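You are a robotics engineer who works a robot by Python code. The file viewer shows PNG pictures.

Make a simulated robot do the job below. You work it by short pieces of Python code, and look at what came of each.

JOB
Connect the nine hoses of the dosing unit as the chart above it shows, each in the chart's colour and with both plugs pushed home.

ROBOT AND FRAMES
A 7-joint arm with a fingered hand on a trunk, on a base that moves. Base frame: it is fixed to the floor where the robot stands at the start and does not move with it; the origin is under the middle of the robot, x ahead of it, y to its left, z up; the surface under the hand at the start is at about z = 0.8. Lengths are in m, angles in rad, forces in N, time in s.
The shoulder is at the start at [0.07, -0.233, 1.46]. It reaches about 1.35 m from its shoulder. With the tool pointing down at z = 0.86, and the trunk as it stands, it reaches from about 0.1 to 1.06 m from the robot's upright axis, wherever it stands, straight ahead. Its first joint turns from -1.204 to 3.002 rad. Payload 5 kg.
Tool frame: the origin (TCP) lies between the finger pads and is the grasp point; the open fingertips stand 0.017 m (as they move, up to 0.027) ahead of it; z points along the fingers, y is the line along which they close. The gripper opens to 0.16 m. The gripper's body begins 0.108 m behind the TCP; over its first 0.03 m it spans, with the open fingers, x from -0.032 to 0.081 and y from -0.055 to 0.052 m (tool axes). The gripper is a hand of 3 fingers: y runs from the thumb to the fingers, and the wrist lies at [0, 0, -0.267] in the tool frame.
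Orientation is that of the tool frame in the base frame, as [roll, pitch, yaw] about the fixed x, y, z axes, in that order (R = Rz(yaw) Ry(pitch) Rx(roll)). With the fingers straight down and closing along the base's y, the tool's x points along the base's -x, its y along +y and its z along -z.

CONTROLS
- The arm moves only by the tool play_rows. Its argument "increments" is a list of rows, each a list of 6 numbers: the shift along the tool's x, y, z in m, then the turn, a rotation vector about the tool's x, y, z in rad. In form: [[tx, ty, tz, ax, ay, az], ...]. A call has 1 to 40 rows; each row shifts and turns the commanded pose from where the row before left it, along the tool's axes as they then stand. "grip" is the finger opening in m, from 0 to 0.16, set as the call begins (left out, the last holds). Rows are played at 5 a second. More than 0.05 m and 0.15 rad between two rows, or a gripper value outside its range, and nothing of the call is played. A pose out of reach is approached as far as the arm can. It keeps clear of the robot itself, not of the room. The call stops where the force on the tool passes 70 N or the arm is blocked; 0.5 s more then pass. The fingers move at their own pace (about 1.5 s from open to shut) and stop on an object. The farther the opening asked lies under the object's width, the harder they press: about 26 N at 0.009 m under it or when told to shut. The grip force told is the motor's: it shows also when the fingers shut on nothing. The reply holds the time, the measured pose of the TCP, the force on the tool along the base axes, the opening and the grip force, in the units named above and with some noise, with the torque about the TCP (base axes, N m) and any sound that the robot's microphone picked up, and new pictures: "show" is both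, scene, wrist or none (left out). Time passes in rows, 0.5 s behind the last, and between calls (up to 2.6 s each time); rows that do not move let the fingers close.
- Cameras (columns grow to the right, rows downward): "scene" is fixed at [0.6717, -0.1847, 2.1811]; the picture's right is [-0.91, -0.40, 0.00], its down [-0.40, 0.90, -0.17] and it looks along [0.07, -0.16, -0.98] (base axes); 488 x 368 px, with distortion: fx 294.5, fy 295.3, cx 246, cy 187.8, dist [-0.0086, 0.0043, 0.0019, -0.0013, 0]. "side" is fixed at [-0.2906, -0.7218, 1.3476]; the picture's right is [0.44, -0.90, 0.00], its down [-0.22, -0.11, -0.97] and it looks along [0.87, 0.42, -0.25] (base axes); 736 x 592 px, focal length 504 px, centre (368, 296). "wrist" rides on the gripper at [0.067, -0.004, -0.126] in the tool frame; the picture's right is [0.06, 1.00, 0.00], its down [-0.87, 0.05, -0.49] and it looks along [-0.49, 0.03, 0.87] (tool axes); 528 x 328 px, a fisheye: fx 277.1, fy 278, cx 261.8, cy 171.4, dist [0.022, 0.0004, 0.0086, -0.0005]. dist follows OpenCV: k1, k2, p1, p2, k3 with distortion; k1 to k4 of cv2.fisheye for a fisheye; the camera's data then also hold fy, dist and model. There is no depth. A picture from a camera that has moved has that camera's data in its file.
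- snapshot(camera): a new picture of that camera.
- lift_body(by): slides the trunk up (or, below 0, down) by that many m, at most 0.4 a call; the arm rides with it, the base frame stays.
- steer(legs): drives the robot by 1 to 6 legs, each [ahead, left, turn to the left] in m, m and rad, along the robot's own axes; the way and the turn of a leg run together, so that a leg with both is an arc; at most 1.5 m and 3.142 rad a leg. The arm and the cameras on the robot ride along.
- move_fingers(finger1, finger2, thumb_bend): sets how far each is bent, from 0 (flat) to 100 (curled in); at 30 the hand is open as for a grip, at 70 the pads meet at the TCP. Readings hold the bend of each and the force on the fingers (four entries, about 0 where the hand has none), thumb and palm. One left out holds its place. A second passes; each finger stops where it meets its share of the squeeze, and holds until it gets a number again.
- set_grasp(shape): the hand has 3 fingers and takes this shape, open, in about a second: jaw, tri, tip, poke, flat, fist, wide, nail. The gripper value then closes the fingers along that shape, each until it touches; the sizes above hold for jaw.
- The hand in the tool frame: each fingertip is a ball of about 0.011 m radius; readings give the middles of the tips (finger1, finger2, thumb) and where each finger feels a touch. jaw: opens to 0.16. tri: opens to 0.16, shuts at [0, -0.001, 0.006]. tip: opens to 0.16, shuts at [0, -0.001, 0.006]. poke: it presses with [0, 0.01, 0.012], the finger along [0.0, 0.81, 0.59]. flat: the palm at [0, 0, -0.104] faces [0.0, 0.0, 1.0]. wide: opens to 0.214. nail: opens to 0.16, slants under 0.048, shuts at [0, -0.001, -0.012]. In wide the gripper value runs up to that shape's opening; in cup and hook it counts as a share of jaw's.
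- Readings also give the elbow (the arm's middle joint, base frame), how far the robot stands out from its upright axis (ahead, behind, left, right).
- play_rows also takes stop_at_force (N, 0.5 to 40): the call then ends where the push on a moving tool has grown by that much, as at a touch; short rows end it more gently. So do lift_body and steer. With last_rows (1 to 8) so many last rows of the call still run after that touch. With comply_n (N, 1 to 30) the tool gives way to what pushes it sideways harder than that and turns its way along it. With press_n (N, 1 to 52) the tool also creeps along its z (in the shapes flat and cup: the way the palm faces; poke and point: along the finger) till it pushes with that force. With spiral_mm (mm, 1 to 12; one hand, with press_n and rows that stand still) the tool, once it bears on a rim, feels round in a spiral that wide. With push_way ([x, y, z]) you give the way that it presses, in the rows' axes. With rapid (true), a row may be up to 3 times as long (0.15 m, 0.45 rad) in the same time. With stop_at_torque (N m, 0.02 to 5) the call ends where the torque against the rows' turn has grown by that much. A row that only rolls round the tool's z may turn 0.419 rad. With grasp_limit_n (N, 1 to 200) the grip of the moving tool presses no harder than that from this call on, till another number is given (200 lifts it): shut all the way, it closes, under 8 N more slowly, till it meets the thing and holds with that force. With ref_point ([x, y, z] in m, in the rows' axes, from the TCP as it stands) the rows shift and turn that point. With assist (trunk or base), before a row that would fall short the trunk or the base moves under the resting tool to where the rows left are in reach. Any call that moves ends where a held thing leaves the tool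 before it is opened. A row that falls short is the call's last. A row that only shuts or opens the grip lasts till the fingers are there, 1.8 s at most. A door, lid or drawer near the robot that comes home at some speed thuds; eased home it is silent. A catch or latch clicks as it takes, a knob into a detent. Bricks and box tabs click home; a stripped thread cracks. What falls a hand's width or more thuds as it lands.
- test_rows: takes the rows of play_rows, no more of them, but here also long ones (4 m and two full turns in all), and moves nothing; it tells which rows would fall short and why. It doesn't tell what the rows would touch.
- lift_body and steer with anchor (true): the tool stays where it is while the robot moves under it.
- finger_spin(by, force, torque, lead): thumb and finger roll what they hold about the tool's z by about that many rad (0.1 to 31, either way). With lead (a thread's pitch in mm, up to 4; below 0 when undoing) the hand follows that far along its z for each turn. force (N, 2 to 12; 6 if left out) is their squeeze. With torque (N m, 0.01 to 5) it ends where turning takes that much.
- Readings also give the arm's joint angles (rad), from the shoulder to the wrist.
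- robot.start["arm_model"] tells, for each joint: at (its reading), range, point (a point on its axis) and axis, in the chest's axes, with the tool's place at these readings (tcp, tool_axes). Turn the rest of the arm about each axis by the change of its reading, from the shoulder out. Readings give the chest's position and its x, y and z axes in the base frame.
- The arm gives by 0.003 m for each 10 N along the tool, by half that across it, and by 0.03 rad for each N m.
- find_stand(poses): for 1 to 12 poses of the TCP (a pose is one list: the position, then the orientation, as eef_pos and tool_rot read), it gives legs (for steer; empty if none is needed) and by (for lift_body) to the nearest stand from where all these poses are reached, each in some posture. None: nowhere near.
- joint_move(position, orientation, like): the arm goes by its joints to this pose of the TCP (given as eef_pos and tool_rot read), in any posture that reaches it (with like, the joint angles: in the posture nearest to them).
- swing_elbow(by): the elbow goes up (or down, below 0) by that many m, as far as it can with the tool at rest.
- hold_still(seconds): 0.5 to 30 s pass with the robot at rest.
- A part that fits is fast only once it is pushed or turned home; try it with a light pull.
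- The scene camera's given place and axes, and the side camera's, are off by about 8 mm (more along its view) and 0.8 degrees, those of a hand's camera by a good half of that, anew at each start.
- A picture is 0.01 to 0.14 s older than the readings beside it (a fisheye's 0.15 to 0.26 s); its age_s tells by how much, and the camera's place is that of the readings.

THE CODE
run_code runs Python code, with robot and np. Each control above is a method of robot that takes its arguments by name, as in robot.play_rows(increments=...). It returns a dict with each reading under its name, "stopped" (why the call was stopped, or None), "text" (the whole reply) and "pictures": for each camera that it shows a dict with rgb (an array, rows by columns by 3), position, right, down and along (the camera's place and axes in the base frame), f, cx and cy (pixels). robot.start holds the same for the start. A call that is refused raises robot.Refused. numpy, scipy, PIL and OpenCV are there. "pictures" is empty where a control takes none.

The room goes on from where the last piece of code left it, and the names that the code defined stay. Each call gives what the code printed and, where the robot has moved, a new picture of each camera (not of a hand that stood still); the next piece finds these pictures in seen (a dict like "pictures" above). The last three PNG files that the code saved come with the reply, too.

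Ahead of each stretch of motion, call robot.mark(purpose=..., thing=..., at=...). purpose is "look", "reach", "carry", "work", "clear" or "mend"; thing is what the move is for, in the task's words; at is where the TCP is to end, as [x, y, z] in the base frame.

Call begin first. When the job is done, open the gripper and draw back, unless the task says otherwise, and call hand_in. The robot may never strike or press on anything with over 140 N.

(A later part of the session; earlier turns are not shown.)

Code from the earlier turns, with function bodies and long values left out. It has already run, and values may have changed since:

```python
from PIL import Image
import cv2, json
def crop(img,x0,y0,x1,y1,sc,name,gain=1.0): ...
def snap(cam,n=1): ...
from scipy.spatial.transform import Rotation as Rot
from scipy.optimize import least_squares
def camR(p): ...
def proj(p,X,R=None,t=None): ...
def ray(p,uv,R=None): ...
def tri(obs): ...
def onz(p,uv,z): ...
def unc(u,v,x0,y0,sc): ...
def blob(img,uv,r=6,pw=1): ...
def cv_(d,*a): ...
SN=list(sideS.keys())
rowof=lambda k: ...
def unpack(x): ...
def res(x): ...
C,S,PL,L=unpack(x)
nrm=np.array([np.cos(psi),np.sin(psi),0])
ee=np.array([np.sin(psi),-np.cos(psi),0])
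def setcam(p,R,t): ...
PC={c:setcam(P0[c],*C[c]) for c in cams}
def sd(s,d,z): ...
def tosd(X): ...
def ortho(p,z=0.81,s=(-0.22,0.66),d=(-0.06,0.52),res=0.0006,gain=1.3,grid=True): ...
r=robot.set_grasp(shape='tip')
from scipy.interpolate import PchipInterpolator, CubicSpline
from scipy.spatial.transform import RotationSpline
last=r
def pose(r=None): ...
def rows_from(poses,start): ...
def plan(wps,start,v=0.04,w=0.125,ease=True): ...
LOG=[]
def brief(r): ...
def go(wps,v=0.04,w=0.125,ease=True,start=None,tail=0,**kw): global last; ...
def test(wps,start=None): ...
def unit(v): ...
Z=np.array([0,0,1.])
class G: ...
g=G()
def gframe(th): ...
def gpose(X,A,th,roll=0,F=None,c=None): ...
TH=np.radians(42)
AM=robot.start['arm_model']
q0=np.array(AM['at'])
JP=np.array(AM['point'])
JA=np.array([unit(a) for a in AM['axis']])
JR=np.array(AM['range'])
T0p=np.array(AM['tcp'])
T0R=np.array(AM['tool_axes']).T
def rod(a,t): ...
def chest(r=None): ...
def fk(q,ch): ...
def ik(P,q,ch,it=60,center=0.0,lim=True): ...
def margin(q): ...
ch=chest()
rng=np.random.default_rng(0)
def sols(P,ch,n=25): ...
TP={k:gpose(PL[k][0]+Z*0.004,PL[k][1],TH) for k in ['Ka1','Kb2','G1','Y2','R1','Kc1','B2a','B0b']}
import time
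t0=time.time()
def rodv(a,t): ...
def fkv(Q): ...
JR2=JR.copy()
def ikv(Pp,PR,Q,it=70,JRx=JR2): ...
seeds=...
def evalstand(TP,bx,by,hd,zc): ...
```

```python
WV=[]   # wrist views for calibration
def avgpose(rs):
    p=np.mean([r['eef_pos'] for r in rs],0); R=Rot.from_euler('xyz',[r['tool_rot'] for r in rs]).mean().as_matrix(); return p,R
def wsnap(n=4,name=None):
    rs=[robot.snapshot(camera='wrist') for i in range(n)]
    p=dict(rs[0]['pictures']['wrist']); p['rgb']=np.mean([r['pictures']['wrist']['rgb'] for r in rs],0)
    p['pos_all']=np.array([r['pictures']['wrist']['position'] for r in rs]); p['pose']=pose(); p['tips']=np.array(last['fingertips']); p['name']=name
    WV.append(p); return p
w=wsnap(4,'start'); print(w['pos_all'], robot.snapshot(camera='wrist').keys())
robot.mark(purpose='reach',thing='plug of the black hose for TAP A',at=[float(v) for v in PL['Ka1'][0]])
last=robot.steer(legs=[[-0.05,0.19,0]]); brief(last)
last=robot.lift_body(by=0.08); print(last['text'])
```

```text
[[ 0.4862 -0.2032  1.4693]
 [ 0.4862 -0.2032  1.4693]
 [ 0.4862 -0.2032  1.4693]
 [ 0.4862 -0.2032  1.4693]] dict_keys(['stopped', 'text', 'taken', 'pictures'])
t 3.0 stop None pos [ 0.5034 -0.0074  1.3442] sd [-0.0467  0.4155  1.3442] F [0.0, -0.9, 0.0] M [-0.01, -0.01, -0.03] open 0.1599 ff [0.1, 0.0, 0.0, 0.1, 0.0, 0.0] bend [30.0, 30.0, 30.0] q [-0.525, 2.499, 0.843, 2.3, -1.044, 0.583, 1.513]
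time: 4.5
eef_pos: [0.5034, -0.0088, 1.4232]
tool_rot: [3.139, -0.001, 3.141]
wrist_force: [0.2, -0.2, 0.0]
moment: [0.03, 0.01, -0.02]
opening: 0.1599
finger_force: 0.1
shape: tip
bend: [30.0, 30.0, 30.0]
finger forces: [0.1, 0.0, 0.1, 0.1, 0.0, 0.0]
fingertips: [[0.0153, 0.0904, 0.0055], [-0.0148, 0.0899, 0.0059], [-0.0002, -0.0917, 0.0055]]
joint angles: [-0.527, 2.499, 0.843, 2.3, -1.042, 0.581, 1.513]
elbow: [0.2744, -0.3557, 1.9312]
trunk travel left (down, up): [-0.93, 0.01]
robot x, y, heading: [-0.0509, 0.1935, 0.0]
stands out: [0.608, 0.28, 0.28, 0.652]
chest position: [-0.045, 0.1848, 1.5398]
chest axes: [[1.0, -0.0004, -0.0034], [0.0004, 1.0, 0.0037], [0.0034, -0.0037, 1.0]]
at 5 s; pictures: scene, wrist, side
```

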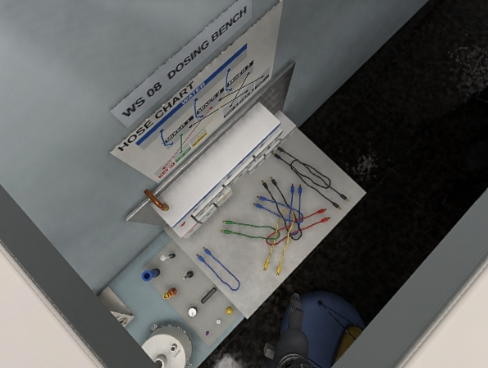

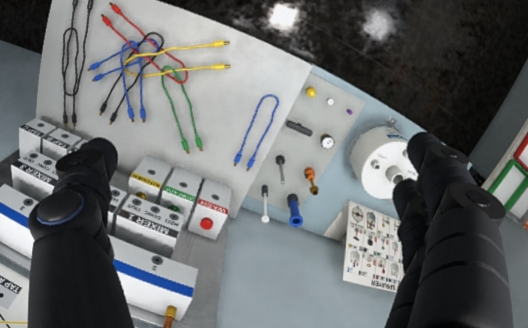

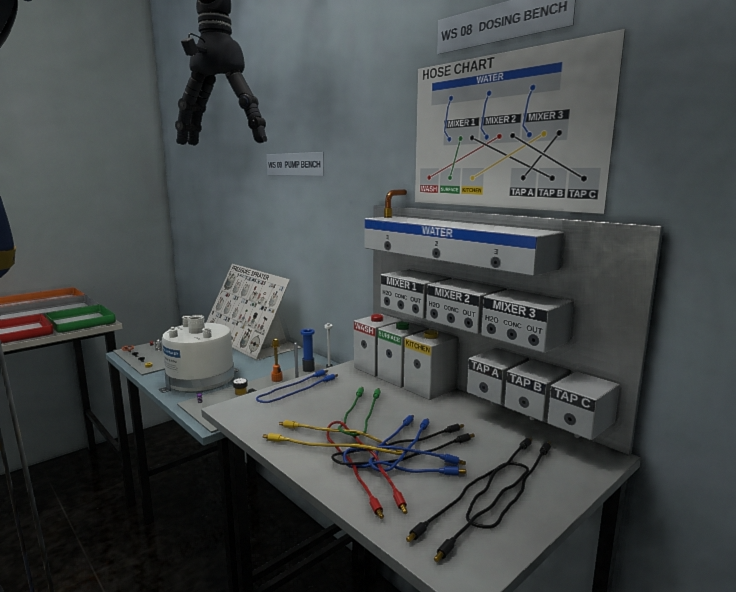

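```python
w=wsnap(4,'v1'); P1={'scene':snap('scene',8),'side':snap('side',8)}
ch=chest()
def best(P,ch=None,seed=None):
    ch=chest() if ch is None else ch
    sd_=seeds if seed is None else np.array([seed])
    Q,e,el=ikv(np.tile(ch[1].T@(P[0]-ch[0]),(len(sd_),1)),np.tile(ch[1].T@P[1],(len(sd_),1,1)),sd_)
    m=np.where(e<1e-3,np.minimum(Q-JR2[:,0],JR2[:,1]-Q).min(1),-e*5); i=m.argmax(); return Q[i],m[i],ch[1]@el[i]+ch[0]
Pl=gpose(sd(0.2,0.30,1.12),nrm,np.radians(36))
qa,m,el=best(Pl); print(qa,m,el)
qc=np.array(last['joint angles'])
for t in np.linspace(0,1,9):
    p,R,pts,ax=fk(qc+(qa-qc)*t,ch); print(tosd(p),R[:,2].round(2),tosd(pts[3]))
for k in ['Ka1','Kb2','G1','Y1','Y2','R1','R2','Kc1','Kc2','B2a','B0b']:
    for th in (42,32):
        q,m,el=best(gpose(PL[k][0]+Z*0.004,PL[k][1],np.radians(th))); print(k,th,q.round(2),round(m,2),el.round(2))
```

```text
[ 1.2488  1.4144 -1.5219  2.4365 -1.2634 -0.8495  1.7074] 0.07675506668463905 [ 0.1388 -0.5918  1.5027]
[-0.0485  0.4204  1.4272] [ 0. -0. -1.] [0.3619 0.4976 1.931 ]
[0.0732 0.339  1.4397] [ 0.18 -0.06 -0.98] [0.4608 0.5674 1.9254]
[0.1933 0.2988 1.4306] [ 0.3  -0.12 -0.95] [0.5483 0.629  1.8867]
[0.287  0.2885 1.3912] [ 0.37 -0.16 -0.92] [0.6183 0.6731 1.8213]
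[0.3383 0.2926 1.3279] [ 0.4  -0.19 -0.9 ] [0.6662 0.6929 1.7399]
[0.3438 0.2996 1.2565] [ 0.42 -0.19 -0.89] [0.6899 0.6857 1.6552]
[0.3123 0.3036 1.1935] [ 0.44 -0.19 -0.88] [0.6897 0.6533 1.5804]
[0.2596 0.3035 1.1501] [ 0.48 -0.2  -0.85] [0.6685 0.6014 1.5269]
[0.203  0.2991 1.1305] [ 0.55 -0.22 -0.81] [0.631  0.5389 1.5027]
Ka1 42 [ 0.68  1.17 -1.38  1.63 -0.25 -0.84  0.92] 0.76 [ 0.18 -0.55  1.35]
Ka1 32 [ 0.76  1.16 -1.36  1.57 -0.57 -0.69  1.08] 0.9 [ 0.2  -0.54  1.36]
Kb2 42 [ 0.57  1.27 -1.28  1.27 -0.12 -0.12  0.47] 1.24 [ 0.14 -0.57  1.38]
Kb2 32 [ 0.73  1.25 -1.35  1.22 -0.38 -0.09  0.5 ] 1.09 [ 0.17 -0.56  1.39]
G1 42 [ 0.55  1.   -1.09  1.57 -0.31 -0.38  0.11] 0.94 [ 0.21 -0.5   1.27]
G1 32 [ 0.83  0.99 -1.37  1.54 -0.5  -0.38  0.33] 0.96 [ 0.27 -0.49  1.32]
Y1 42 [ 0.85  1.07 -1.5   1.61 -0.76  0.35 -0.82] 0.7 [ 0.25 -0.52  1.34]
Y1 32 [ 0.89  1.06 -1.52  1.69 -0.82  0.14 -0.75] 0.64 [ 0.26 -0.51  1.35]
Y2 42 [ 0.8   1.12 -1.5   1.69 -0.78  0.33 -0.89] 0.69 [ 0.22 -0.53  1.35]
Y2 32 [ 0.84  1.11 -1.51  1.78 -0.83  0.11 -0.82] 0.64 [ 0.23 -0.53  1.36]
R1 42 [ 1.41  0.82 -2.44  1.66 -1.33 -0.11 -2.57] 0.13 [ 0.41 -0.44  1.45]
R1 32 [ 1.37  1.   -2.28  1.74 -1.29 -0.24 -2.66] 0.18 [ 0.34 -0.5   1.45]
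R2 42 [ 1.41  0.83 -2.43  1.55 -1.33 -0.06 -2.65] 0.14 [ 0.41 -0.44  1.45]
R2 32 [ 1.38  1.   -2.27  1.64 -1.28 -0.19 -2.72] 0.18 [ 0.34 -0.5   1.45]
Kc1 42 [ 1.31  1.03 -2.31  1.24 -1.29  0.5  -2.35] 0.18 [ 0.32 -0.51  1.44]
Kc1 32 [ 1.24  1.19 -2.08  1.41 -1.25  0.26 -2.28] 0.22 [ 0.24 -0.55  1.45]
Kc2 42 [ 1.3   1.05 -2.33  1.17 -1.3   0.5  -2.46] 0.16 [ 0.31 -0.52  1.43]
Kc2 32 [ 1.23  1.22 -2.08  1.34 -1.26  0.26 -2.39] 0.21 [ 0.22 -0.56  1.45]
B2a 42 [ 0.11  0.01  0.37  1.64  1.12 -0.9  -1.4 ] 0.34 [ 0.11 -0.06  0.99]
B2a 32 [ 0.86  1.14 -1.49  1.63 -1.11 -0.86  2.17] 0.35 [ 0.23 -0.54  1.37]
B0b 42 [ 0.24  0.19 -0.5   1.52  0.62 -1.08 -0.87] 0.52 [ 0.19 -0.13  1.01]
B0b 32 [ 0.98  0.59 -1.48  1.46 -0.88 -0.94  1.33] 0.59 [ 0.43 -0.32  1.27]
at 5 s; pictures: none, as the robot has not moved
```

```python
Pl=gpose(sd(0.25,0.23,1.02),nrm,TH)
qa,m,el=best(Pl); print(qa,m,el)
dmin=min(tosd(fk(qc+(qa-qc)*t,ch)[0])[1] for t in np.linspace(0,1,21)); print(dmin)
def eul(R): return [float(v) for v in Rot.from_matrix(R).as_euler('xyz')]
if dmin>0.2 and m>0.15:
    last=robot.joint_move(position=[float(v) for v in Pl[0]],orientation=eul(Pl[1]),like=[float(v) for v in qa]); print(last['text'])
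```

```text
[-0.288   1.2322 -0.0853  2.2109 -0.6884 -0.9814  0.8243] 0.30238191688076466 [ 0.002  -0.5716  1.3481]
0.17460116022248928
at 5 s; pictures: none, as the robot has not moved
```

```python
qa,e=ik(Pl,[0.8,1.3,-1.3,2.2,-0.8,-0.9,1.2],ch); print(qa,e,margin(qa).min(),fk(qa,ch)[2][3])
tr=np.array([tosd(fk(qc+(qa-qc)*t,ch)[0]) for t in np.linspace(0,1,11)]); print(tr)
if tr[:,1].min()>0.2 and e<1e-3:
    last=robot.joint_move(position=[float(v) for v in Pl[0]],orientation=eul(Pl[1]),like=[float(v) for v in qa]); print(last['text'])
```

```text
[ 0.7275  1.4855 -1.3174  2.2163 -0.4662 -0.9398  0.9966] 3.7188908022769857e-06 0.29696884422899883 [ 0.0829 -0.5994  1.4839]
[[-0.0485  0.4204  1.4272]
 [ 0.0119  0.3476  1.4266]
 [ 0.0804  0.2889  1.4198]
 [ 0.15    0.2452  1.4021]
 [ 0.2135  0.2158  1.3708]
 [ 0.2642  0.1987  1.3258]
 [ 0.2973  0.1918  1.2697]
 [ 0.3106  0.193   1.2069]
 [ 0.3049  0.2006  1.1428]
 [ 0.2837  0.2134  1.0826]
 [ 0.253   0.2303  1.0305]]
at 5 s; pictures: none, as the robot has not moved
```

```python
last=robot.joint_move(position=[float(v) for v in Pl[0]],orientation=eul(Pl[1]),like=[float(v) for v in qa]); print(last['text']); print(Pl[0],eul(Pl[1]))
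```

```text
time: 11.2
eef_pos: [0.5656, -0.3552, 1.0315]
tool_rot: [2.793, 0.655, 2.229]
wrist_force: [0.0, 0.0, -1.0]
moment: [0.01, -0.01, 0.0]
opening: 0.1599
finger_force: 0.1
shape: tip
bend: [30.0, 30.0, 30.0]
finger forces: [0.0, 0.0, 0.0, 0.0, 0.0, 0.0]
fingertips: [[0.0153, 0.0904, 0.0055], [-0.0148, 0.0899, 0.0059], [-0.0002, -0.0917, 0.0055]]
joint angles: [0.684, 1.482, -1.257, 2.231, -0.504, -0.951, 1.018]
elbow: [0.0837, -0.5986, 1.482]
trunk travel left (down, up): [-0.93, 0.01]
robot x, y, heading: [-0.0509, 0.1935, 0.0]
stands out: [0.701, 0.28, 0.28, 0.885]
chest position: [-0.0479, 0.1809, 1.5388]
chest axes: [[1.0, -0.0004, -0.0022], [0.0004, 1.0, 0.0059], [0.0022, -0.0059, 1.0]]
[ 0.565  -0.3543  1.0305] [2.791821432328769, 0.658286758183646, 2.2262701013295247]
at 11 s; pictures: scene, wrist, side
```

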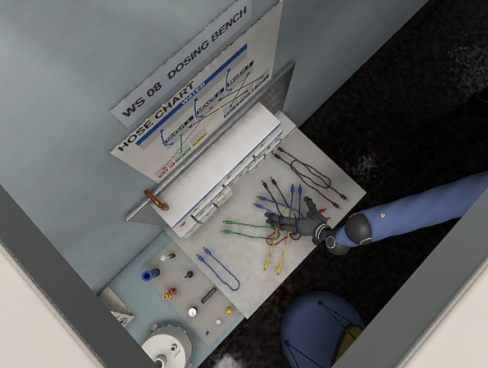

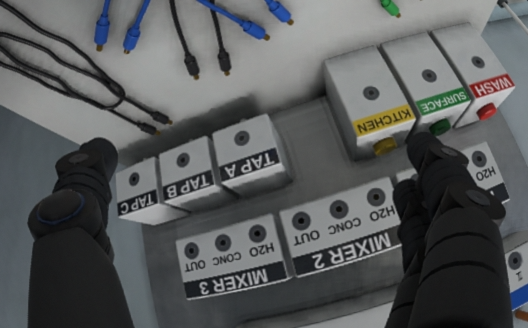

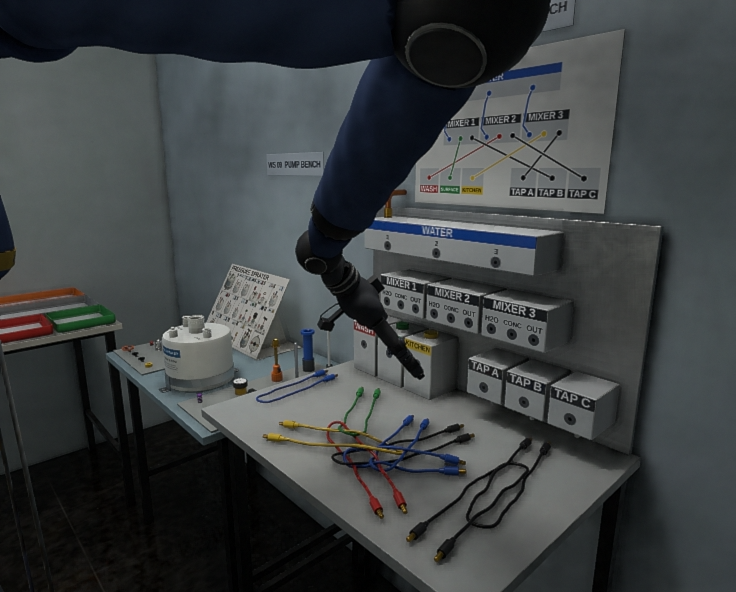

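```python
w=wsnap(6,'v2'); sA=snap('side',4)
last=robot.move_fingers(finger1=59,finger2=100,thumb_bend=59); print(last['text'])
w=wsnap(4,'v2b'); sB=snap('side',4)
a=np.hstack([sA['rgb'][220:400,280:460],sB['rgb'][220:400,280:460]]); crop(a,0,0,360,180,4,'a.png',2.5)
crop(w['rgb'][::-1,::-1],0,0,528,328,3,'b.png',1.5)
```

```text
time: 12.4
eef_pos: [0.5656, -0.3552, 1.0315]
tool_rot: [2.793, 0.655, 2.229]
wrist_force: [-0.5, -0.3, -0.5]
mean force: [0.04, -0.17, -0.31]
moment: [0.04, -0.02, 0.01]
opening: 0.0956
finger_force: 0.0
shape: fingers
bend: [50.0, 54.0, 59.0]
finger forces: [0.1, 0.0, 0.0, 0.0, 0.0, 0.0]
fingertips: [[0.0142, 0.049, 0.0129], [-0.0139, 0.038, 0.0129], [-0.0003, -0.0611, 0.0123]]
joint angles: [0.684, 1.482, -1.257, 2.231, -0.504, -0.951, 1.019]
elbow: [0.0837, -0.5986, 1.482]
trunk travel left (down, up): [-0.93, 0.01]
robot x, y, heading: [-0.0509, 0.1935, 0.0]
stands out: [0.672, 0.28, 0.28, 0.885]
chest position: [-0.0479, 0.1808, 1.5388]
chest axes: [[1.0, -0.0004, -0.0022], [0.0004, 1.0, 0.006], [0.0022, -0.006, 1.0]]
at 12 s; pictures: scene, wrist, side, a.png, b.png
```

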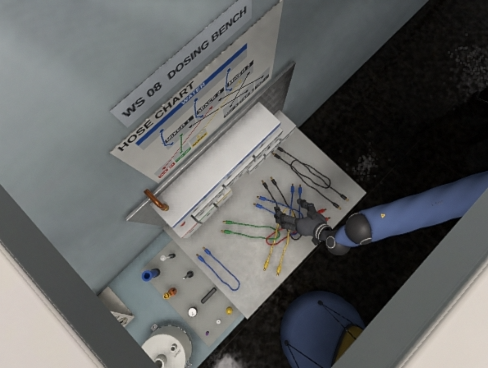

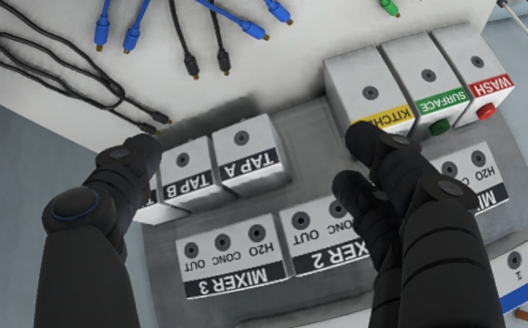

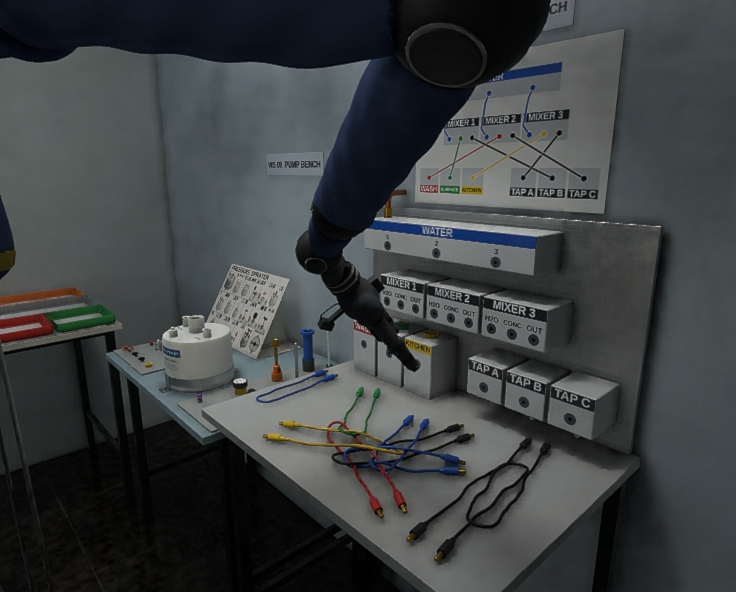

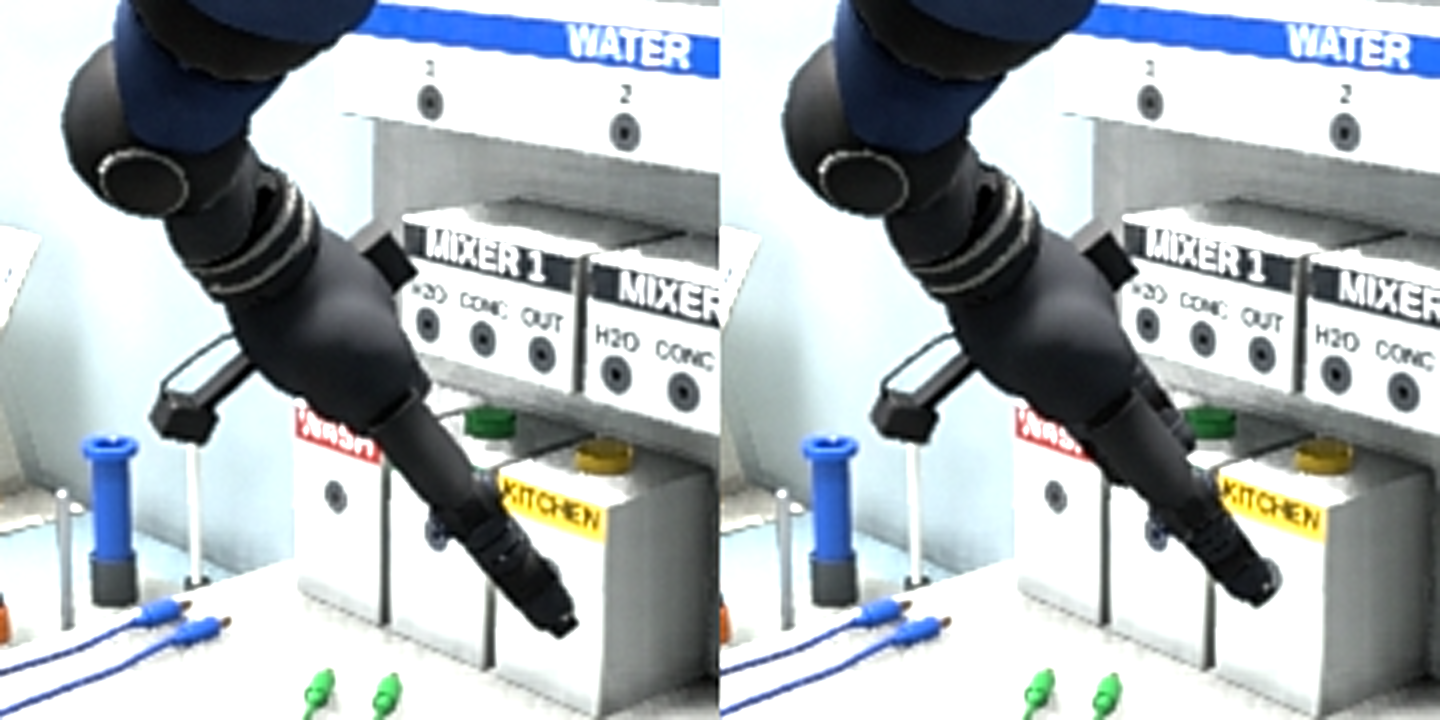

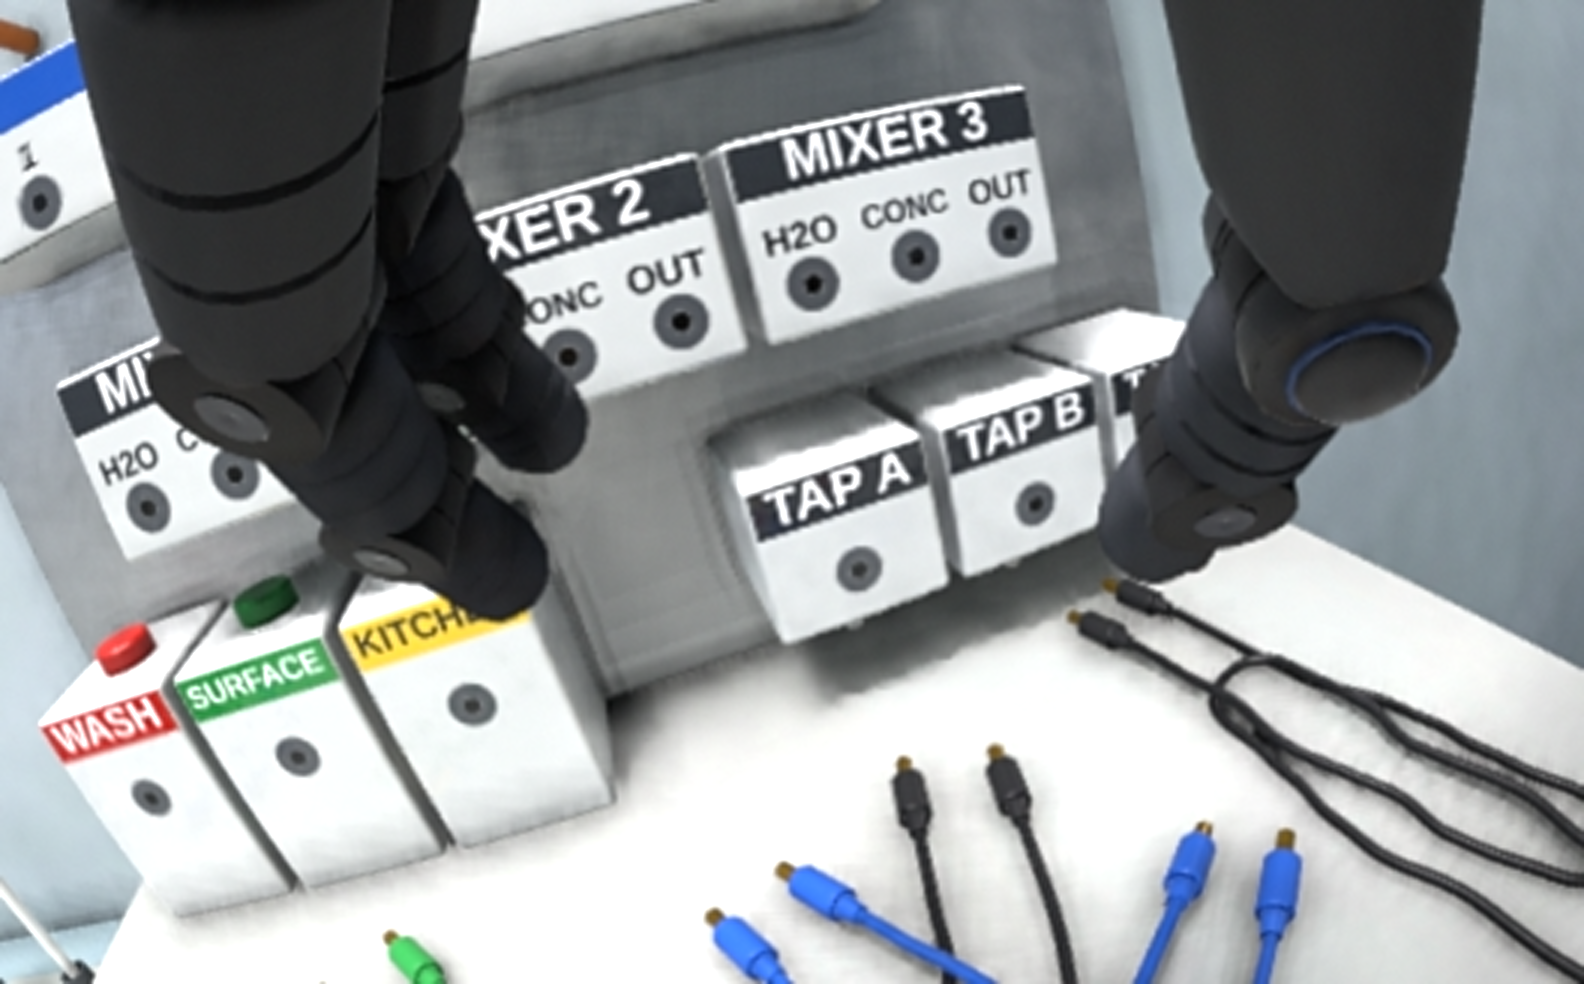

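```python
last=robot.hold_still(seconds=1.0); print(last['text'])
p,R=pose()
sB=snap('side',4); sB=setcam(sB,*C['side']); scB=setcam(snap('scene',4),*C['scene'])
def show(pic,box,sc,name,gain=1.5,pts=[],flip=False,gam=1.0):
    x0,y0,x1,y1=[int(v) for v in box]; x0=max(x0,0); y0=max(y0,0)
    c=cv2.resize(pic['rgb'][y0:y1,x0:x1].astype(np.float32),None,fx=sc,fy=sc,interpolation=cv2.INTER_CUBIC)
    c=np.ascontiguousarray(np.clip(255*(np.clip(c,0,255)/255)**gam*gain,0,255).astype(np.uint8))
    for X in pts:
        uv=(proj(pic,X)[0]-[x0,y0]+.5)*sc-.5; cv2.drawMarker(c,tuple(int(round(v)) for v in uv),(255,0,255),cv2.MARKER_CROSS,9,1)
    if flip: c=c[::-1,::-1]
    if name: Image.fromarray(c).save(name)
    return c
pts=[p+R@np.array(v) for v in [[0,0,0],[0.067,-0.004,-0.126],[0,0,-0.108],[0,0,-0.167],[0,0,-0.267],[-0.05,0,-0.14]]+list(last['fingertips'])]
show(sB,(280,220,460,400),6,'a.png',1.5,pts,gam=0.6)
show(scB,(255,185,375,275),9,'b.png',1.2,pts,gam=0.6)
```

```text
time: 13.4
eef_pos: [0.5656, -0.3553, 1.0315]
tool_rot: [2.793, 0.655, 2.229]
wrist_force: [0.2, -0.5, 0.1]
mean force: [0.13, -0.24, 0.22]
moment: [-0.01, -0.05, 0.04]
opening: 0.0538
finger_force: 0.0
shape: fingers
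bend: [59.0, 80.0, 59.0]
finger forces: [0.0, 0.0, 0.1, 0.0, 0.0, 0.0]
fingertips: [[0.0158, 0.0326, 0.0066], [-0.015, -0.0132, -0.0059], [-0.0006, -0.0337, 0.006]]
joint angles: [0.684, 1.482, -1.257, 2.231, -0.504, -0.951, 1.019]
elbow: [0.0837, -0.5986, 1.482]
trunk travel left (down, up): [-0.93, 0.01]
robot x, y, heading: [-0.0509, 0.1935, 0.0]
stands out: [0.652, 0.28, 0.28, 0.885]
chest position: [-0.0479, 0.1808, 1.5388]
chest axes: [[1.0, -0.0004, -0.0022], [0.0004, 1.0, 0.006], [0.0022, -0.006, 1.0]]
at 13 s; pictures: scene, wrist, side, a.png, b.png
```

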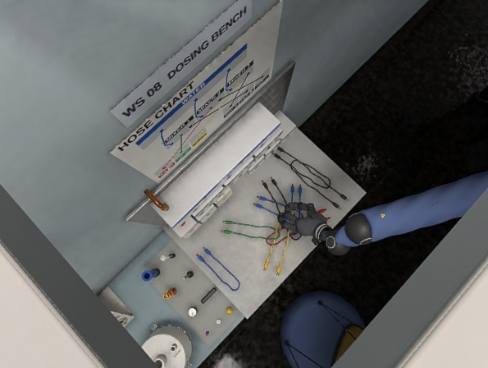

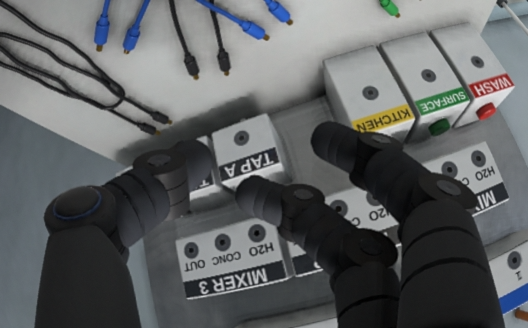

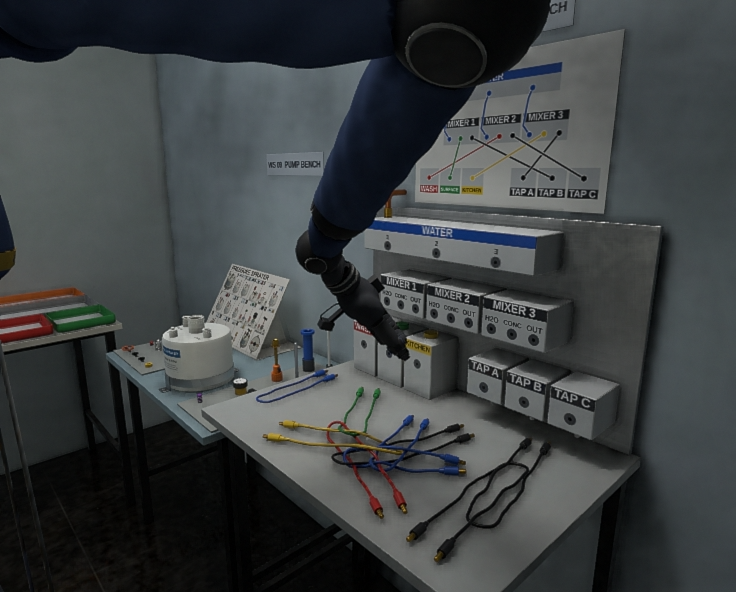

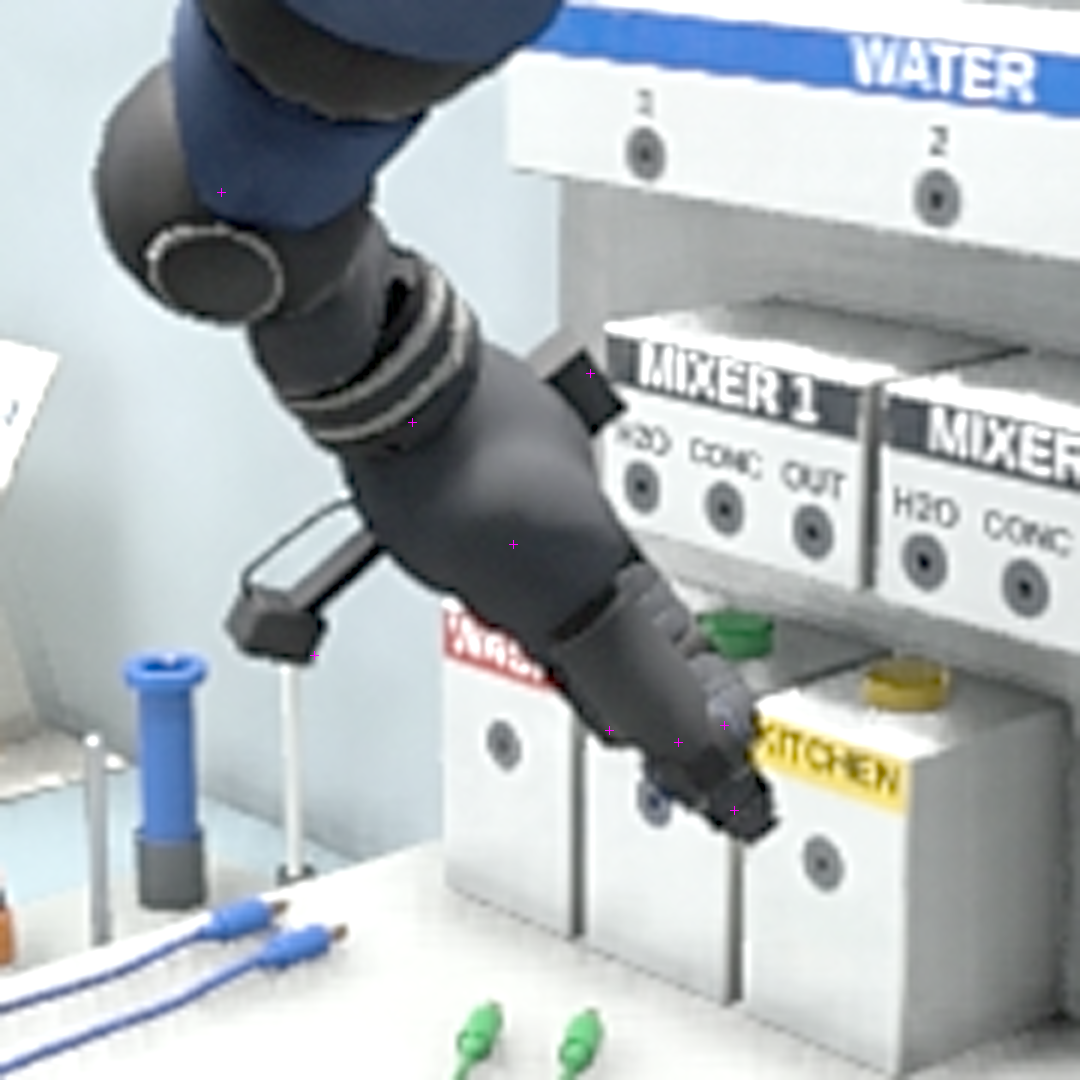

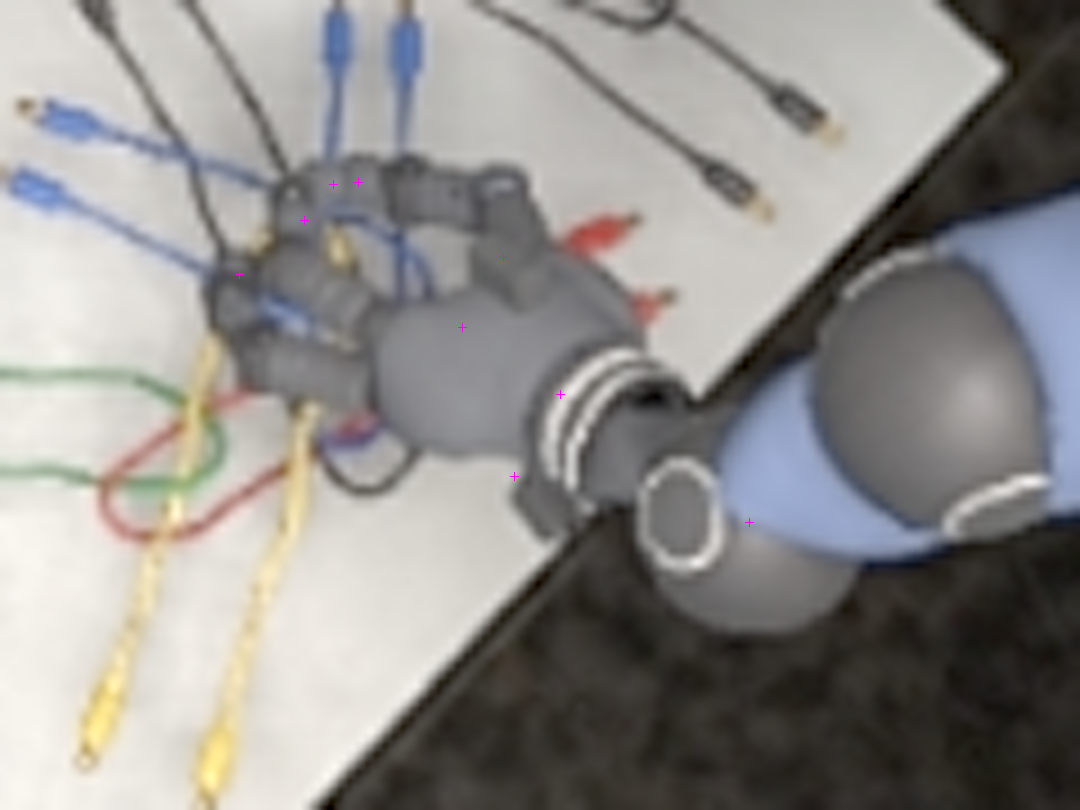

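```python
# nominal hand-camera mounting from the readings
def mount(w):
    p,R=w['pose']; return R.T@camR(w),R.T@(w['position']-p)
for w in WV: print(w['name'],mount(w)[1],Rot.from_matrix(mount(w)[0]).as_rotvec())
HE=G(); HE.R0=Rot.from_matrix([mount(w)[0] for w in WV]).mean().as_matrix(); HE.t0=np.mean([mount(w)[1] for w in WV],0)
HE.R=HE.R0.copy(); HE.t=HE.t0.copy()
def wcam(w,R=None,t=None):
    # tool pose as the picture's data give it, then the calibrated mounting
    Rt=camR(w)@HE.R0.T; pt=w['position']-Rt@HE.t0
    q=setcam(w,Rt@(HE.R if R is None else R),pt+Rt@(HE.t if t is None else t)); return q
def facepatch(p,X,half=0.02,res=0.0004):
    a=np.arange(-half,half+1e-9,res); A,B=np.meshgrid(a,a)
    P=X[None]+A.reshape(-1,1)*ee[None]-B.reshape(-1,1)*Z[None]
    uv=proj(p,P).astype(np.float32)
    im=cv2.remap(p['rgb'].astype(np.float32),uv[:,0].reshape(A.shape),uv[:,1].reshape(A.shape),cv2.INTER_CUBIC,borderValue=-1000)
    return im,A,B
def findsock(p,X,rad=0.012,it=5):
    X=X.copy()
    for i in range(it):
        im,A,B=facepatch(p,X); gr=im.mean(2); rr=np.hypot(A,B)
        if gr[rr<0.016].min()<-50: return None
        ring=(rr>rad+0.002)&(rr<rad+0.005); bg=np.median(gr[ring]); fg=np.median(gr[(rr>0.007)&(rr<0.010)])
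        if bg-fg<0.15*bg: 
            fg=0.55*bg
        wv=np.clip((bg-gr)/(bg-fg),0,1); wv=np.clip((wv-0.2)/0.6,0,1)*(rr<(rad+0.0055 if i<2 else rad+0.003))
        if wv.sum()<10: return None
        X=X+ee*(wv*A).sum()/wv.sum()-Z*(wv*B).sum()/wv.sum()
    R_=np.sqrt(wv.sum()*0.0004**2/np.pi); q=np.mean(np.abs(gr[ring]-bg)>0.25*bg)
    return X,R_,q,im
def sockobs(p,keys=None,verbose=False):
    o={}
    for k in (keys or SN):
        v=S[k]-p['position']
        if unit(v)@camR(p)[:,2]<0.3: continue
        f=findsock(p,S[k])
        if f is None: continue
        if verbose: print(k,(tosd(f[0])-tosd(S[k]))*1000,round(f[1]*1000,2),round(f[2],2))
        if 0.0105<f[1]<0.0135 and f[2]<0.06: o[k]=proj(p,f[0])[0]
    return o
for w in WV[:3]:
    print(w['name']); w['so']=sockobs(wcam(w),verbose=True)
print('side'); sideS2=sockobs(PC['side'],verbose=True)
```

```text
start [ 0.067  -0.0028 -0.1261] [-0.4123 -0.3868  1.4739]
v1 [ 0.0683 -0.004  -0.1261] [-0.41   -0.3861  1.4726]
v2 [ 0.0672 -0.0044 -0.1262] [-0.4119 -0.3857  1.4737]
v2b [ 0.067  -0.0044 -0.1262] [-0.4118 -0.3856  1.4742]
start
W1 [-2.4186  0.     -1.8841] 11.98 0.06
W2 [-1.2423 -0.     -1.0805] 11.95 0.12
W3 [-13.6474   0.       2.0758] 7.49 0.53
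M1H [-3.051   0.     -3.9832] 12.11 0.01
M1C [-2.3103  0.     -3.7932] 11.9 0.0
M1O [-2.0137 -0.     -3.3512] 12.01 0.02
M2H [-1.3895  0.     -2.9407] 12.07 0.01
M2C [-1.2033  0.     -2.7058] 11.87 0.0
M2O [-0.9419 -0.     -2.0649] 11.9 0.01
M3H [-6.7909  0.      7.0008] 5.92 0.31
M3C [ 16.8506  -0.     -12.7073] 13.23 0.18
M3O [-26.4252   0.      -0.4028] 12.43 0.33
WASH [-4.0144 -0.     -6.4636] 11.96 0.0
SURF [-3.0812  0.     -5.0104] 11.78 0.0
KIT [-2.3377 -0.     -3.8709] 11.97 0.0
TA [-2.0879 -0.     -1.1616] 11.9 0.0
TB [-2.6118  0.     -0.0132] 11.91 0.0
TC [-3.0026  0.      1.2959] 11.8 0.0
v1
W1 [ 2.0852 -0.     -3.3358] 11.99 0.13
W2 [-18.934    0.       0.9473] 7.67 0.17
W3 [ 2.2116  0.     -1.3789] 11.83 0.14
M1H [ 1.5793  0.     -5.2122] 11.77 0.01
M1C [ 2.0561  0.     -4.6826] 11.96 0.0
M1O [ 2.1301  0.     -4.1409] 12.04 0.02
M2H [18.6447 -0.      7.4838] 9.56 0.91
M2C [ 3.564   0.     15.8176] 7.35 0.17
M2O [-15.7709   0.      18.8559] 11.4 0.1
M3H [14.7776  0.     -5.7157] 11.77 0.92
M3C [ 2.2338  0.     -2.1216] 11.65 0.0
M3O [ 2.454  -0.     -1.1649] 11.77 0.0
WASH [ 0.4381  0.     -7.0525] 11.94 0.0
SURF [ 0.9754  0.     -5.9726] 11.89 0.0
KIT [ 1.0684 -0.     -4.488 ] 11.78 0.0
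TA [-33.7389   0.       7.9116] 1.4 0.13
TB [-0.0243  0.     -0.9145] 11.81 0.0
TC [-0.1961  0.      0.1592] 11.8 0.0
v2
W1 [36.3373  0.      0.2231] 5.76 0.1
W2 [ 0.5703 -0.      3.837 ] 12.29 0.24
M1H [-6.9694  0.      1.8594] 12.36 0.01
M1C [ 8.3774  0.     11.0243] 2.69 0.03
M1O [ 4.8222  0.     16.9065] 12.05 0.25
M2H [-2.5849  0.      2.0293] 12.37 0.01
M2C [-1.6254  0.      2.1138] 12.35 0.0
M2O [-0.3896  0.      2.111 ] 12.32 0.01
M3H [0.9843 0.     2.235 ] 12.26 0.01
M3C [1.8953 0.     2.3062] 12.26 0.0
M3O [ 3.0148 -0.      2.4633] 12.25 0.01
WASH [-9.4559  0.     -3.0068] 12.31 0.0
SURF [-6.6507  0.     -2.4789] 12.33 0.0
KIT [-4.1258  0.     -2.1207] 12.29 0.0
TA [-0.2546 -0.     -1.191 ] 12.18 0.0
TB [ 1.2404  0.     -0.6859] 12.12 0.0
TC [ 2.5388  0.     -0.2497] 12.0 0.0
side
W1 [ 0.5164 -0.      0.3401] 11.91 0.09
W2 [-0.0251 -0.      0.1682] 11.82 0.11
W3 [-0.1173 -0.     -0.4629] 11.95 0.15
M1H [-0.14    0.     -0.2465] 11.74 0.01
M1C [-0.2494  0.     -0.0461] 11.83 0.0
M1O [-0.1066  0.     -0.1409] 11.76 0.02
M2H [-0.3661  0.     -0.1374] 11.93 0.01
M2C [-0.2996 -0.     -0.1189] 11.81 0.0
M2O [-0.3569  0.     -0.118 ] 11.88 0.02
M3H [-0.1729 -0.     -0.0495] 11.79 0.01
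M3C [-0.1633  0.     -0.2273] 11.83 0.0
M3O [-0.1439  0.     -0.1368] 11.88 0.02
WASH [-0.2014  0.      0.0463] 11.97 0.0
SURF [-0.1858  0.     -0.1679] 11.78 0.0
KIT [ 0.0504  0.     -0.1293] 11.82 0.0
TA [-0.0026  0.     -0.0369] 11.84 0.0
TB [0.0178 0.     0.1103] 11.9 0.0
TC [-0.015   0.      0.2211] 11.97 0.0
at 13 s; pictures: none, as the robot has not moved
```

```python
st=robot.start; ps,Rs=pose(st); pw=st['pictures']['wrist']
print(Rs.T@(pw['position']-ps),Rot.from_matrix(Rs.T@camR(pw)).as_rotvec(),st['eef_pos'],st['tool_rot'])
HE.R0=Rot.from_matrix([mount(w)[0] for w in WV]+[Rs.T@camR(pw)]).mean().as_matrix(); HE.t0=np.array([0.0671,-0.0042,-0.1261]); HE.R=HE.R0.copy(); HE.t=HE.t0.copy()
w2=wcam(WV[2])
a=ortho(w2,z=0.81,s=(0.17,0.45),d=(0.03,0.24),res=0.0002,gain=1.4); Image.fromarray(a).save('a.png')
```

```text
[ 0.067  -0.0027 -0.1262] [-0.4108 -0.3868  1.4738] [0.5535, -0.2, 1.3434] [3.139, 0.001, -3.141]
at 13 s; pictures: a.png
```

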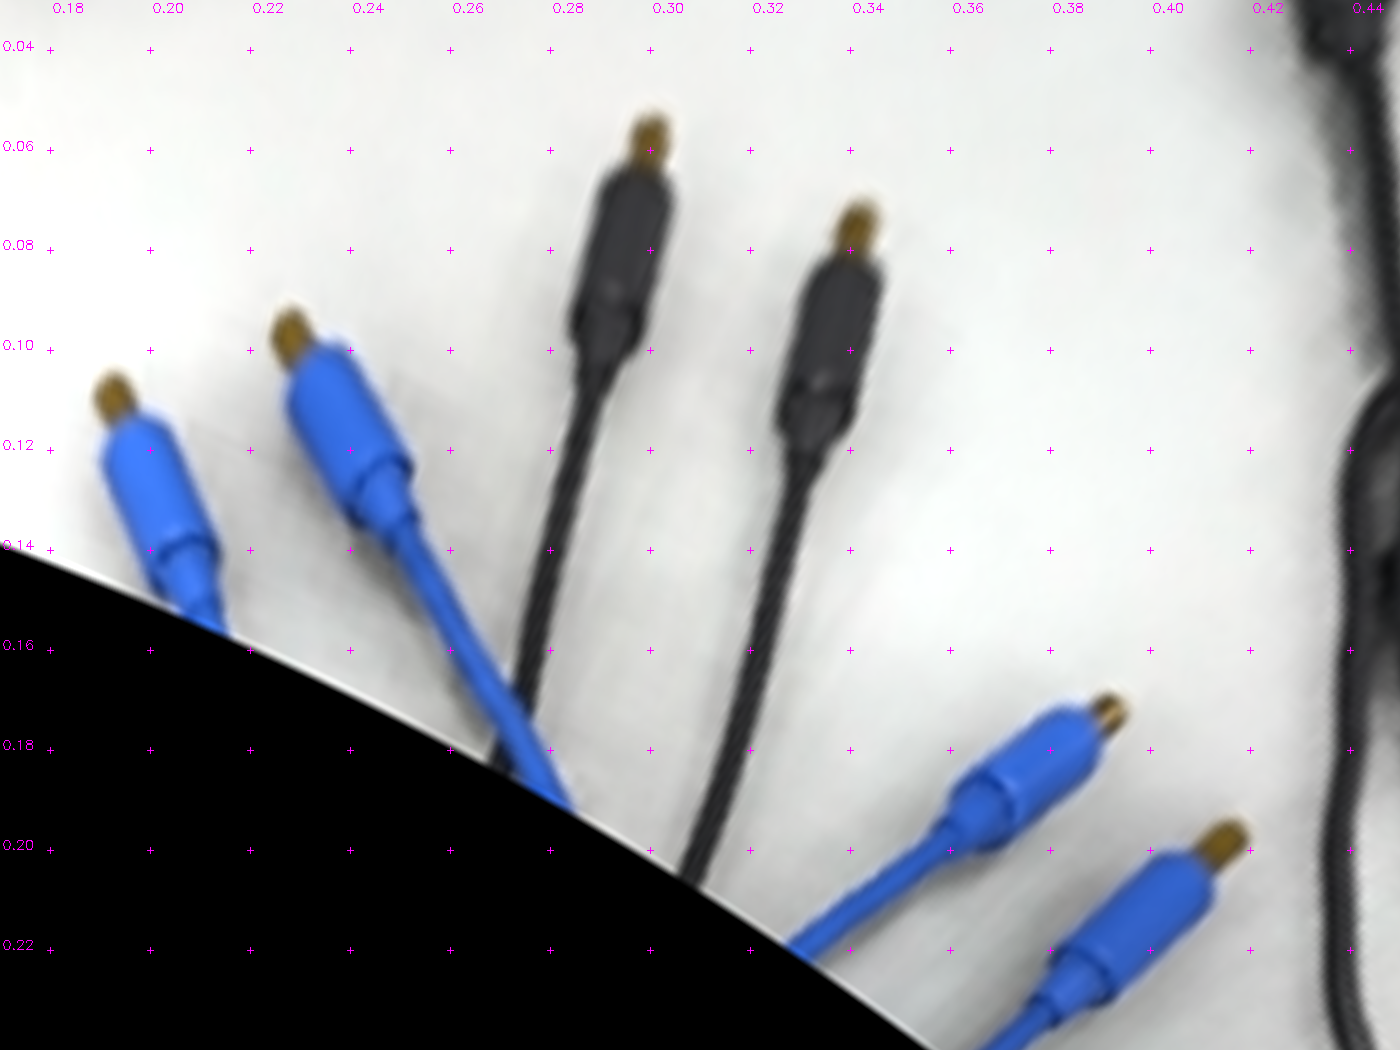

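```python
from scipy.spatial import ConvexHull
PG=G(); PG.Lb=0.025; PG.rb=0.0075; PG.Lp=0.014; PG.rp=0.0037; PG.Lr=0.011; PG.rr=(0.005,0.0038)
ang=np.linspace(0,2*np.pi,20,endpoint=False)
def plugparts(X,A,pg=None):
    pg=PG if pg is None else pg
    A=unit(A); U=unit(np.cross([0.01,0.02,1],A)); V=np.cross(A,U); ring=np.outer(np.cos(ang),U)+np.outer(np.sin(ang),V)
    h=pg.Lb/2
    f=lambda L:np.vstack([X+A*t+ring*r for t,r in L])
    return [f([(h,pg.rp),(h+pg.Lp-0.002,pg.rp),(h+pg.Lp,pg.rp-0.0013)]),f([(-h,pg.rb),(h,pg.rb)]),f([(-h,pg.rr[0]),(-h-pg.Lr,pg.rr[1])]),f([(-h-pg.Lr,0.0025),(-h-pg.Lr-0.02,0.0025)])]
def polysd(uv,px):
    eq=ConvexHull(uv).equations; return (px@eq[:,:2].T+eq[:,2]).max(1)
def plugcov(p,X,A,px,sig=0.45,pg=None):
    sds=[polysd(proj(p,P),px) for P in plugparts(X,A,pg)]
    cv=[1/(1+np.exp(np.clip(s/sig,-30,30))) for s in sds]
    body=np.maximum(np.maximum(cv[1],cv[2]),cv[3])
    if (p['position']-X)@A<PG.Lb/2: pin=cv[0]*(1-body)
    else: pin=cv[0]; body=body*(1-pin)
    return pin,body,sds
def plugwin(p,X,A,m=3.5,excl=None):
    parts=plugparts(X,A); uv=proj(p,np.vstack(parts[:3])); H,W=p['rgb'].shape[:2]
    lo=np.floor(uv.min(0)-m-1).astype(int); hi=np.ceil(uv.max(0)+m+1).astype(int)
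    if lo.min()<-2 or hi[0]>W+1 or hi[1]>H+1: return None
    xx,yy=np.meshgrid(np.arange(max(lo[0],0),min(hi[0],W)),np.arange(max(lo[1],0),min(hi[1],H))); px=np.c_[xx.ravel(),yy.ravel()]
    s=np.min([polysd(proj(p,P),px) for P in parts[:3]],0); px=px[s<m]
    if excl is not None: px=px[~excl[px[:,1],px[:,0]]]
    return px
def plugres(p,X,A,px,pg=None,sig=0.45):
    pin,body,sds=plugcov(p,X,A,px.astype(float),sig,pg); bg=1-pin-body; c=(px-px.mean(0))/20
    M=np.c_[pin,body,bg,bg*c[:,0],bg*c[:,1]]; Y=p['rgb'][px[:,1],px[:,0]]
    co=np.linalg.lstsq(M,Y,rcond=None)[0]; return (M@co-Y).ravel()/15
def dirv(yaw,pit=0): return np.array([np.cos(yaw)*np.cos(pit),np.sin(yaw)*np.cos(pit),np.sin(pit)])
def fitplug(views,X,A,z=None,pitch=False,rounds=3,m=3.5):
    v=np.r_[X*1000,np.degrees(np.arctan2(A[1],A[0])),np.degrees(np.arcsin(A[2]))]
    if z is not None: v[2]=z*1000
    free=[0,1,3]+([2] if z is None else [])+([4] if pitch else [])
    un=lambda v:(v[:3]/1000,dirv(*np.radians(v[3:])))
    for it in range(rounds):
        W=[(p,plugwin(p,*un(v),m=m+(2 if it==0 else 0),excl=p.get('excl'))) for p in views]; W=[a for a in W if a[1] is not None and len(a[1])>20]
        if not W: return None
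        def f(y):
            u=v.copy(); u[free]+=y; return np.concatenate([plugres(p,*un(u),px,sig=1.0 if it==0 else 0.45) for p,px in W])
        so=least_squares(f,np.zeros(len(free)),loss='soft_l1',diff_step=None,x_scale=1.0,max_nfev=25,jac=lambda y:np.array([(f(y+0.05*e)-f(y-0.05*e))/0.1 for e in np.eye(len(y))]).T)
        v[free]+=so.x
    return un(v)+(np.sqrt(np.mean(so.fun**2)),)
def drawplug(p,X,A,box=None,sc=8,gain=1.3,gam=0.8,pts=[],flip=False,r=32,name=None):
    c0=proj(p,X)[0]
    if box is None: box=(c0[0]-r,c0[1]-r,c0[0]+r,c0[1]+r)
    box=[max(int(v),0) for v in box]; im=show(p,box,sc,None,gain,pts,gam=gam).copy()
    for P in plugparts(X,A)[:3]:
        uv=(proj(p,P)-box[:2]+.5)*sc-.5; h=ConvexHull(uv).vertices; cv2.polylines(im,[np.round(uv[h]*16).astype(np.int32)],True,(255,0,255),1,cv2.LINE_AA,4)
    if flip: im=im[::-1,::-1]
    if name: Image.fromarray(im).save(name)
    return im
def tile(ims,n,name):
    h=max(i.shape[0] for i in ims); w=max(i.shape[1] for i in ims); o=np.zeros((h*int(np.ceil(len(ims)/n)),w*n,3),np.uint8)
    for i,im in enumerate(ims): o[i//n*h:i//n*h+im.shape[0],i%n*w:i%n*w+im.shape[1]]=im
    Image.fromarray(o).save(name)
ims=[]; t0=time.time()
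for k in ['Ka1','Ka2','B1b','B2b']:
    f=fitplug([w2],PL[k][0]+ee*0.0-nrm*0.004,PL[k][1],z=0.81); print(k,tosd(f[0]),f[1],f[2]); ims.append(drawplug(w2,f[0],f[1],sc=9,r=26))
for k in ['Kc1','R1','B2b','Y2']:
    f=fitplug([PC['side']],*PL[k],z=0.812); print(k,tosd(f[0]),f[1],f[2]); ims.append(drawplug(PC['side'],f[0],f[1],sc=11,r=21,gain=1.8))
tile(ims,4,'a.png'); print(time.time()-t0)
```

```text
Ka1 [0.294  0.0833 0.81  ] [ 0.8209 -0.571   0.    ] 0.5594998254391425
Ka2 [0.3355 0.1006 0.81  ] [ 0.8255 -0.5644  0.    ] 0.5907882973369445
B1b [0.2397 0.1176 0.81  ] [0.9907 0.1364 0.    ] 0.9255172351239084
B2b [0.3969 0.2153 0.81  ] [ 0.3665 -0.9304  0.    ] 0.6592073543209603
Kc1 [0.4635 0.3792 0.812 ] [-0.966   0.2587  0.    ] 0.6559949685651227
R1 [0.3764 0.3873 0.812 ] [-0.7146 -0.6996  0.    ] 0.9224677256331213
B2b [0.3979 0.2177 0.812 ] [ 0.3011 -0.9536  0.    ] 1.1536600626046807
Y2 [0.0838 0.3935 0.812 ] [-0.2799  0.96    0.    ] 1.2046892639771538
5.912038564682007
at 13 s; pictures: a.png
```

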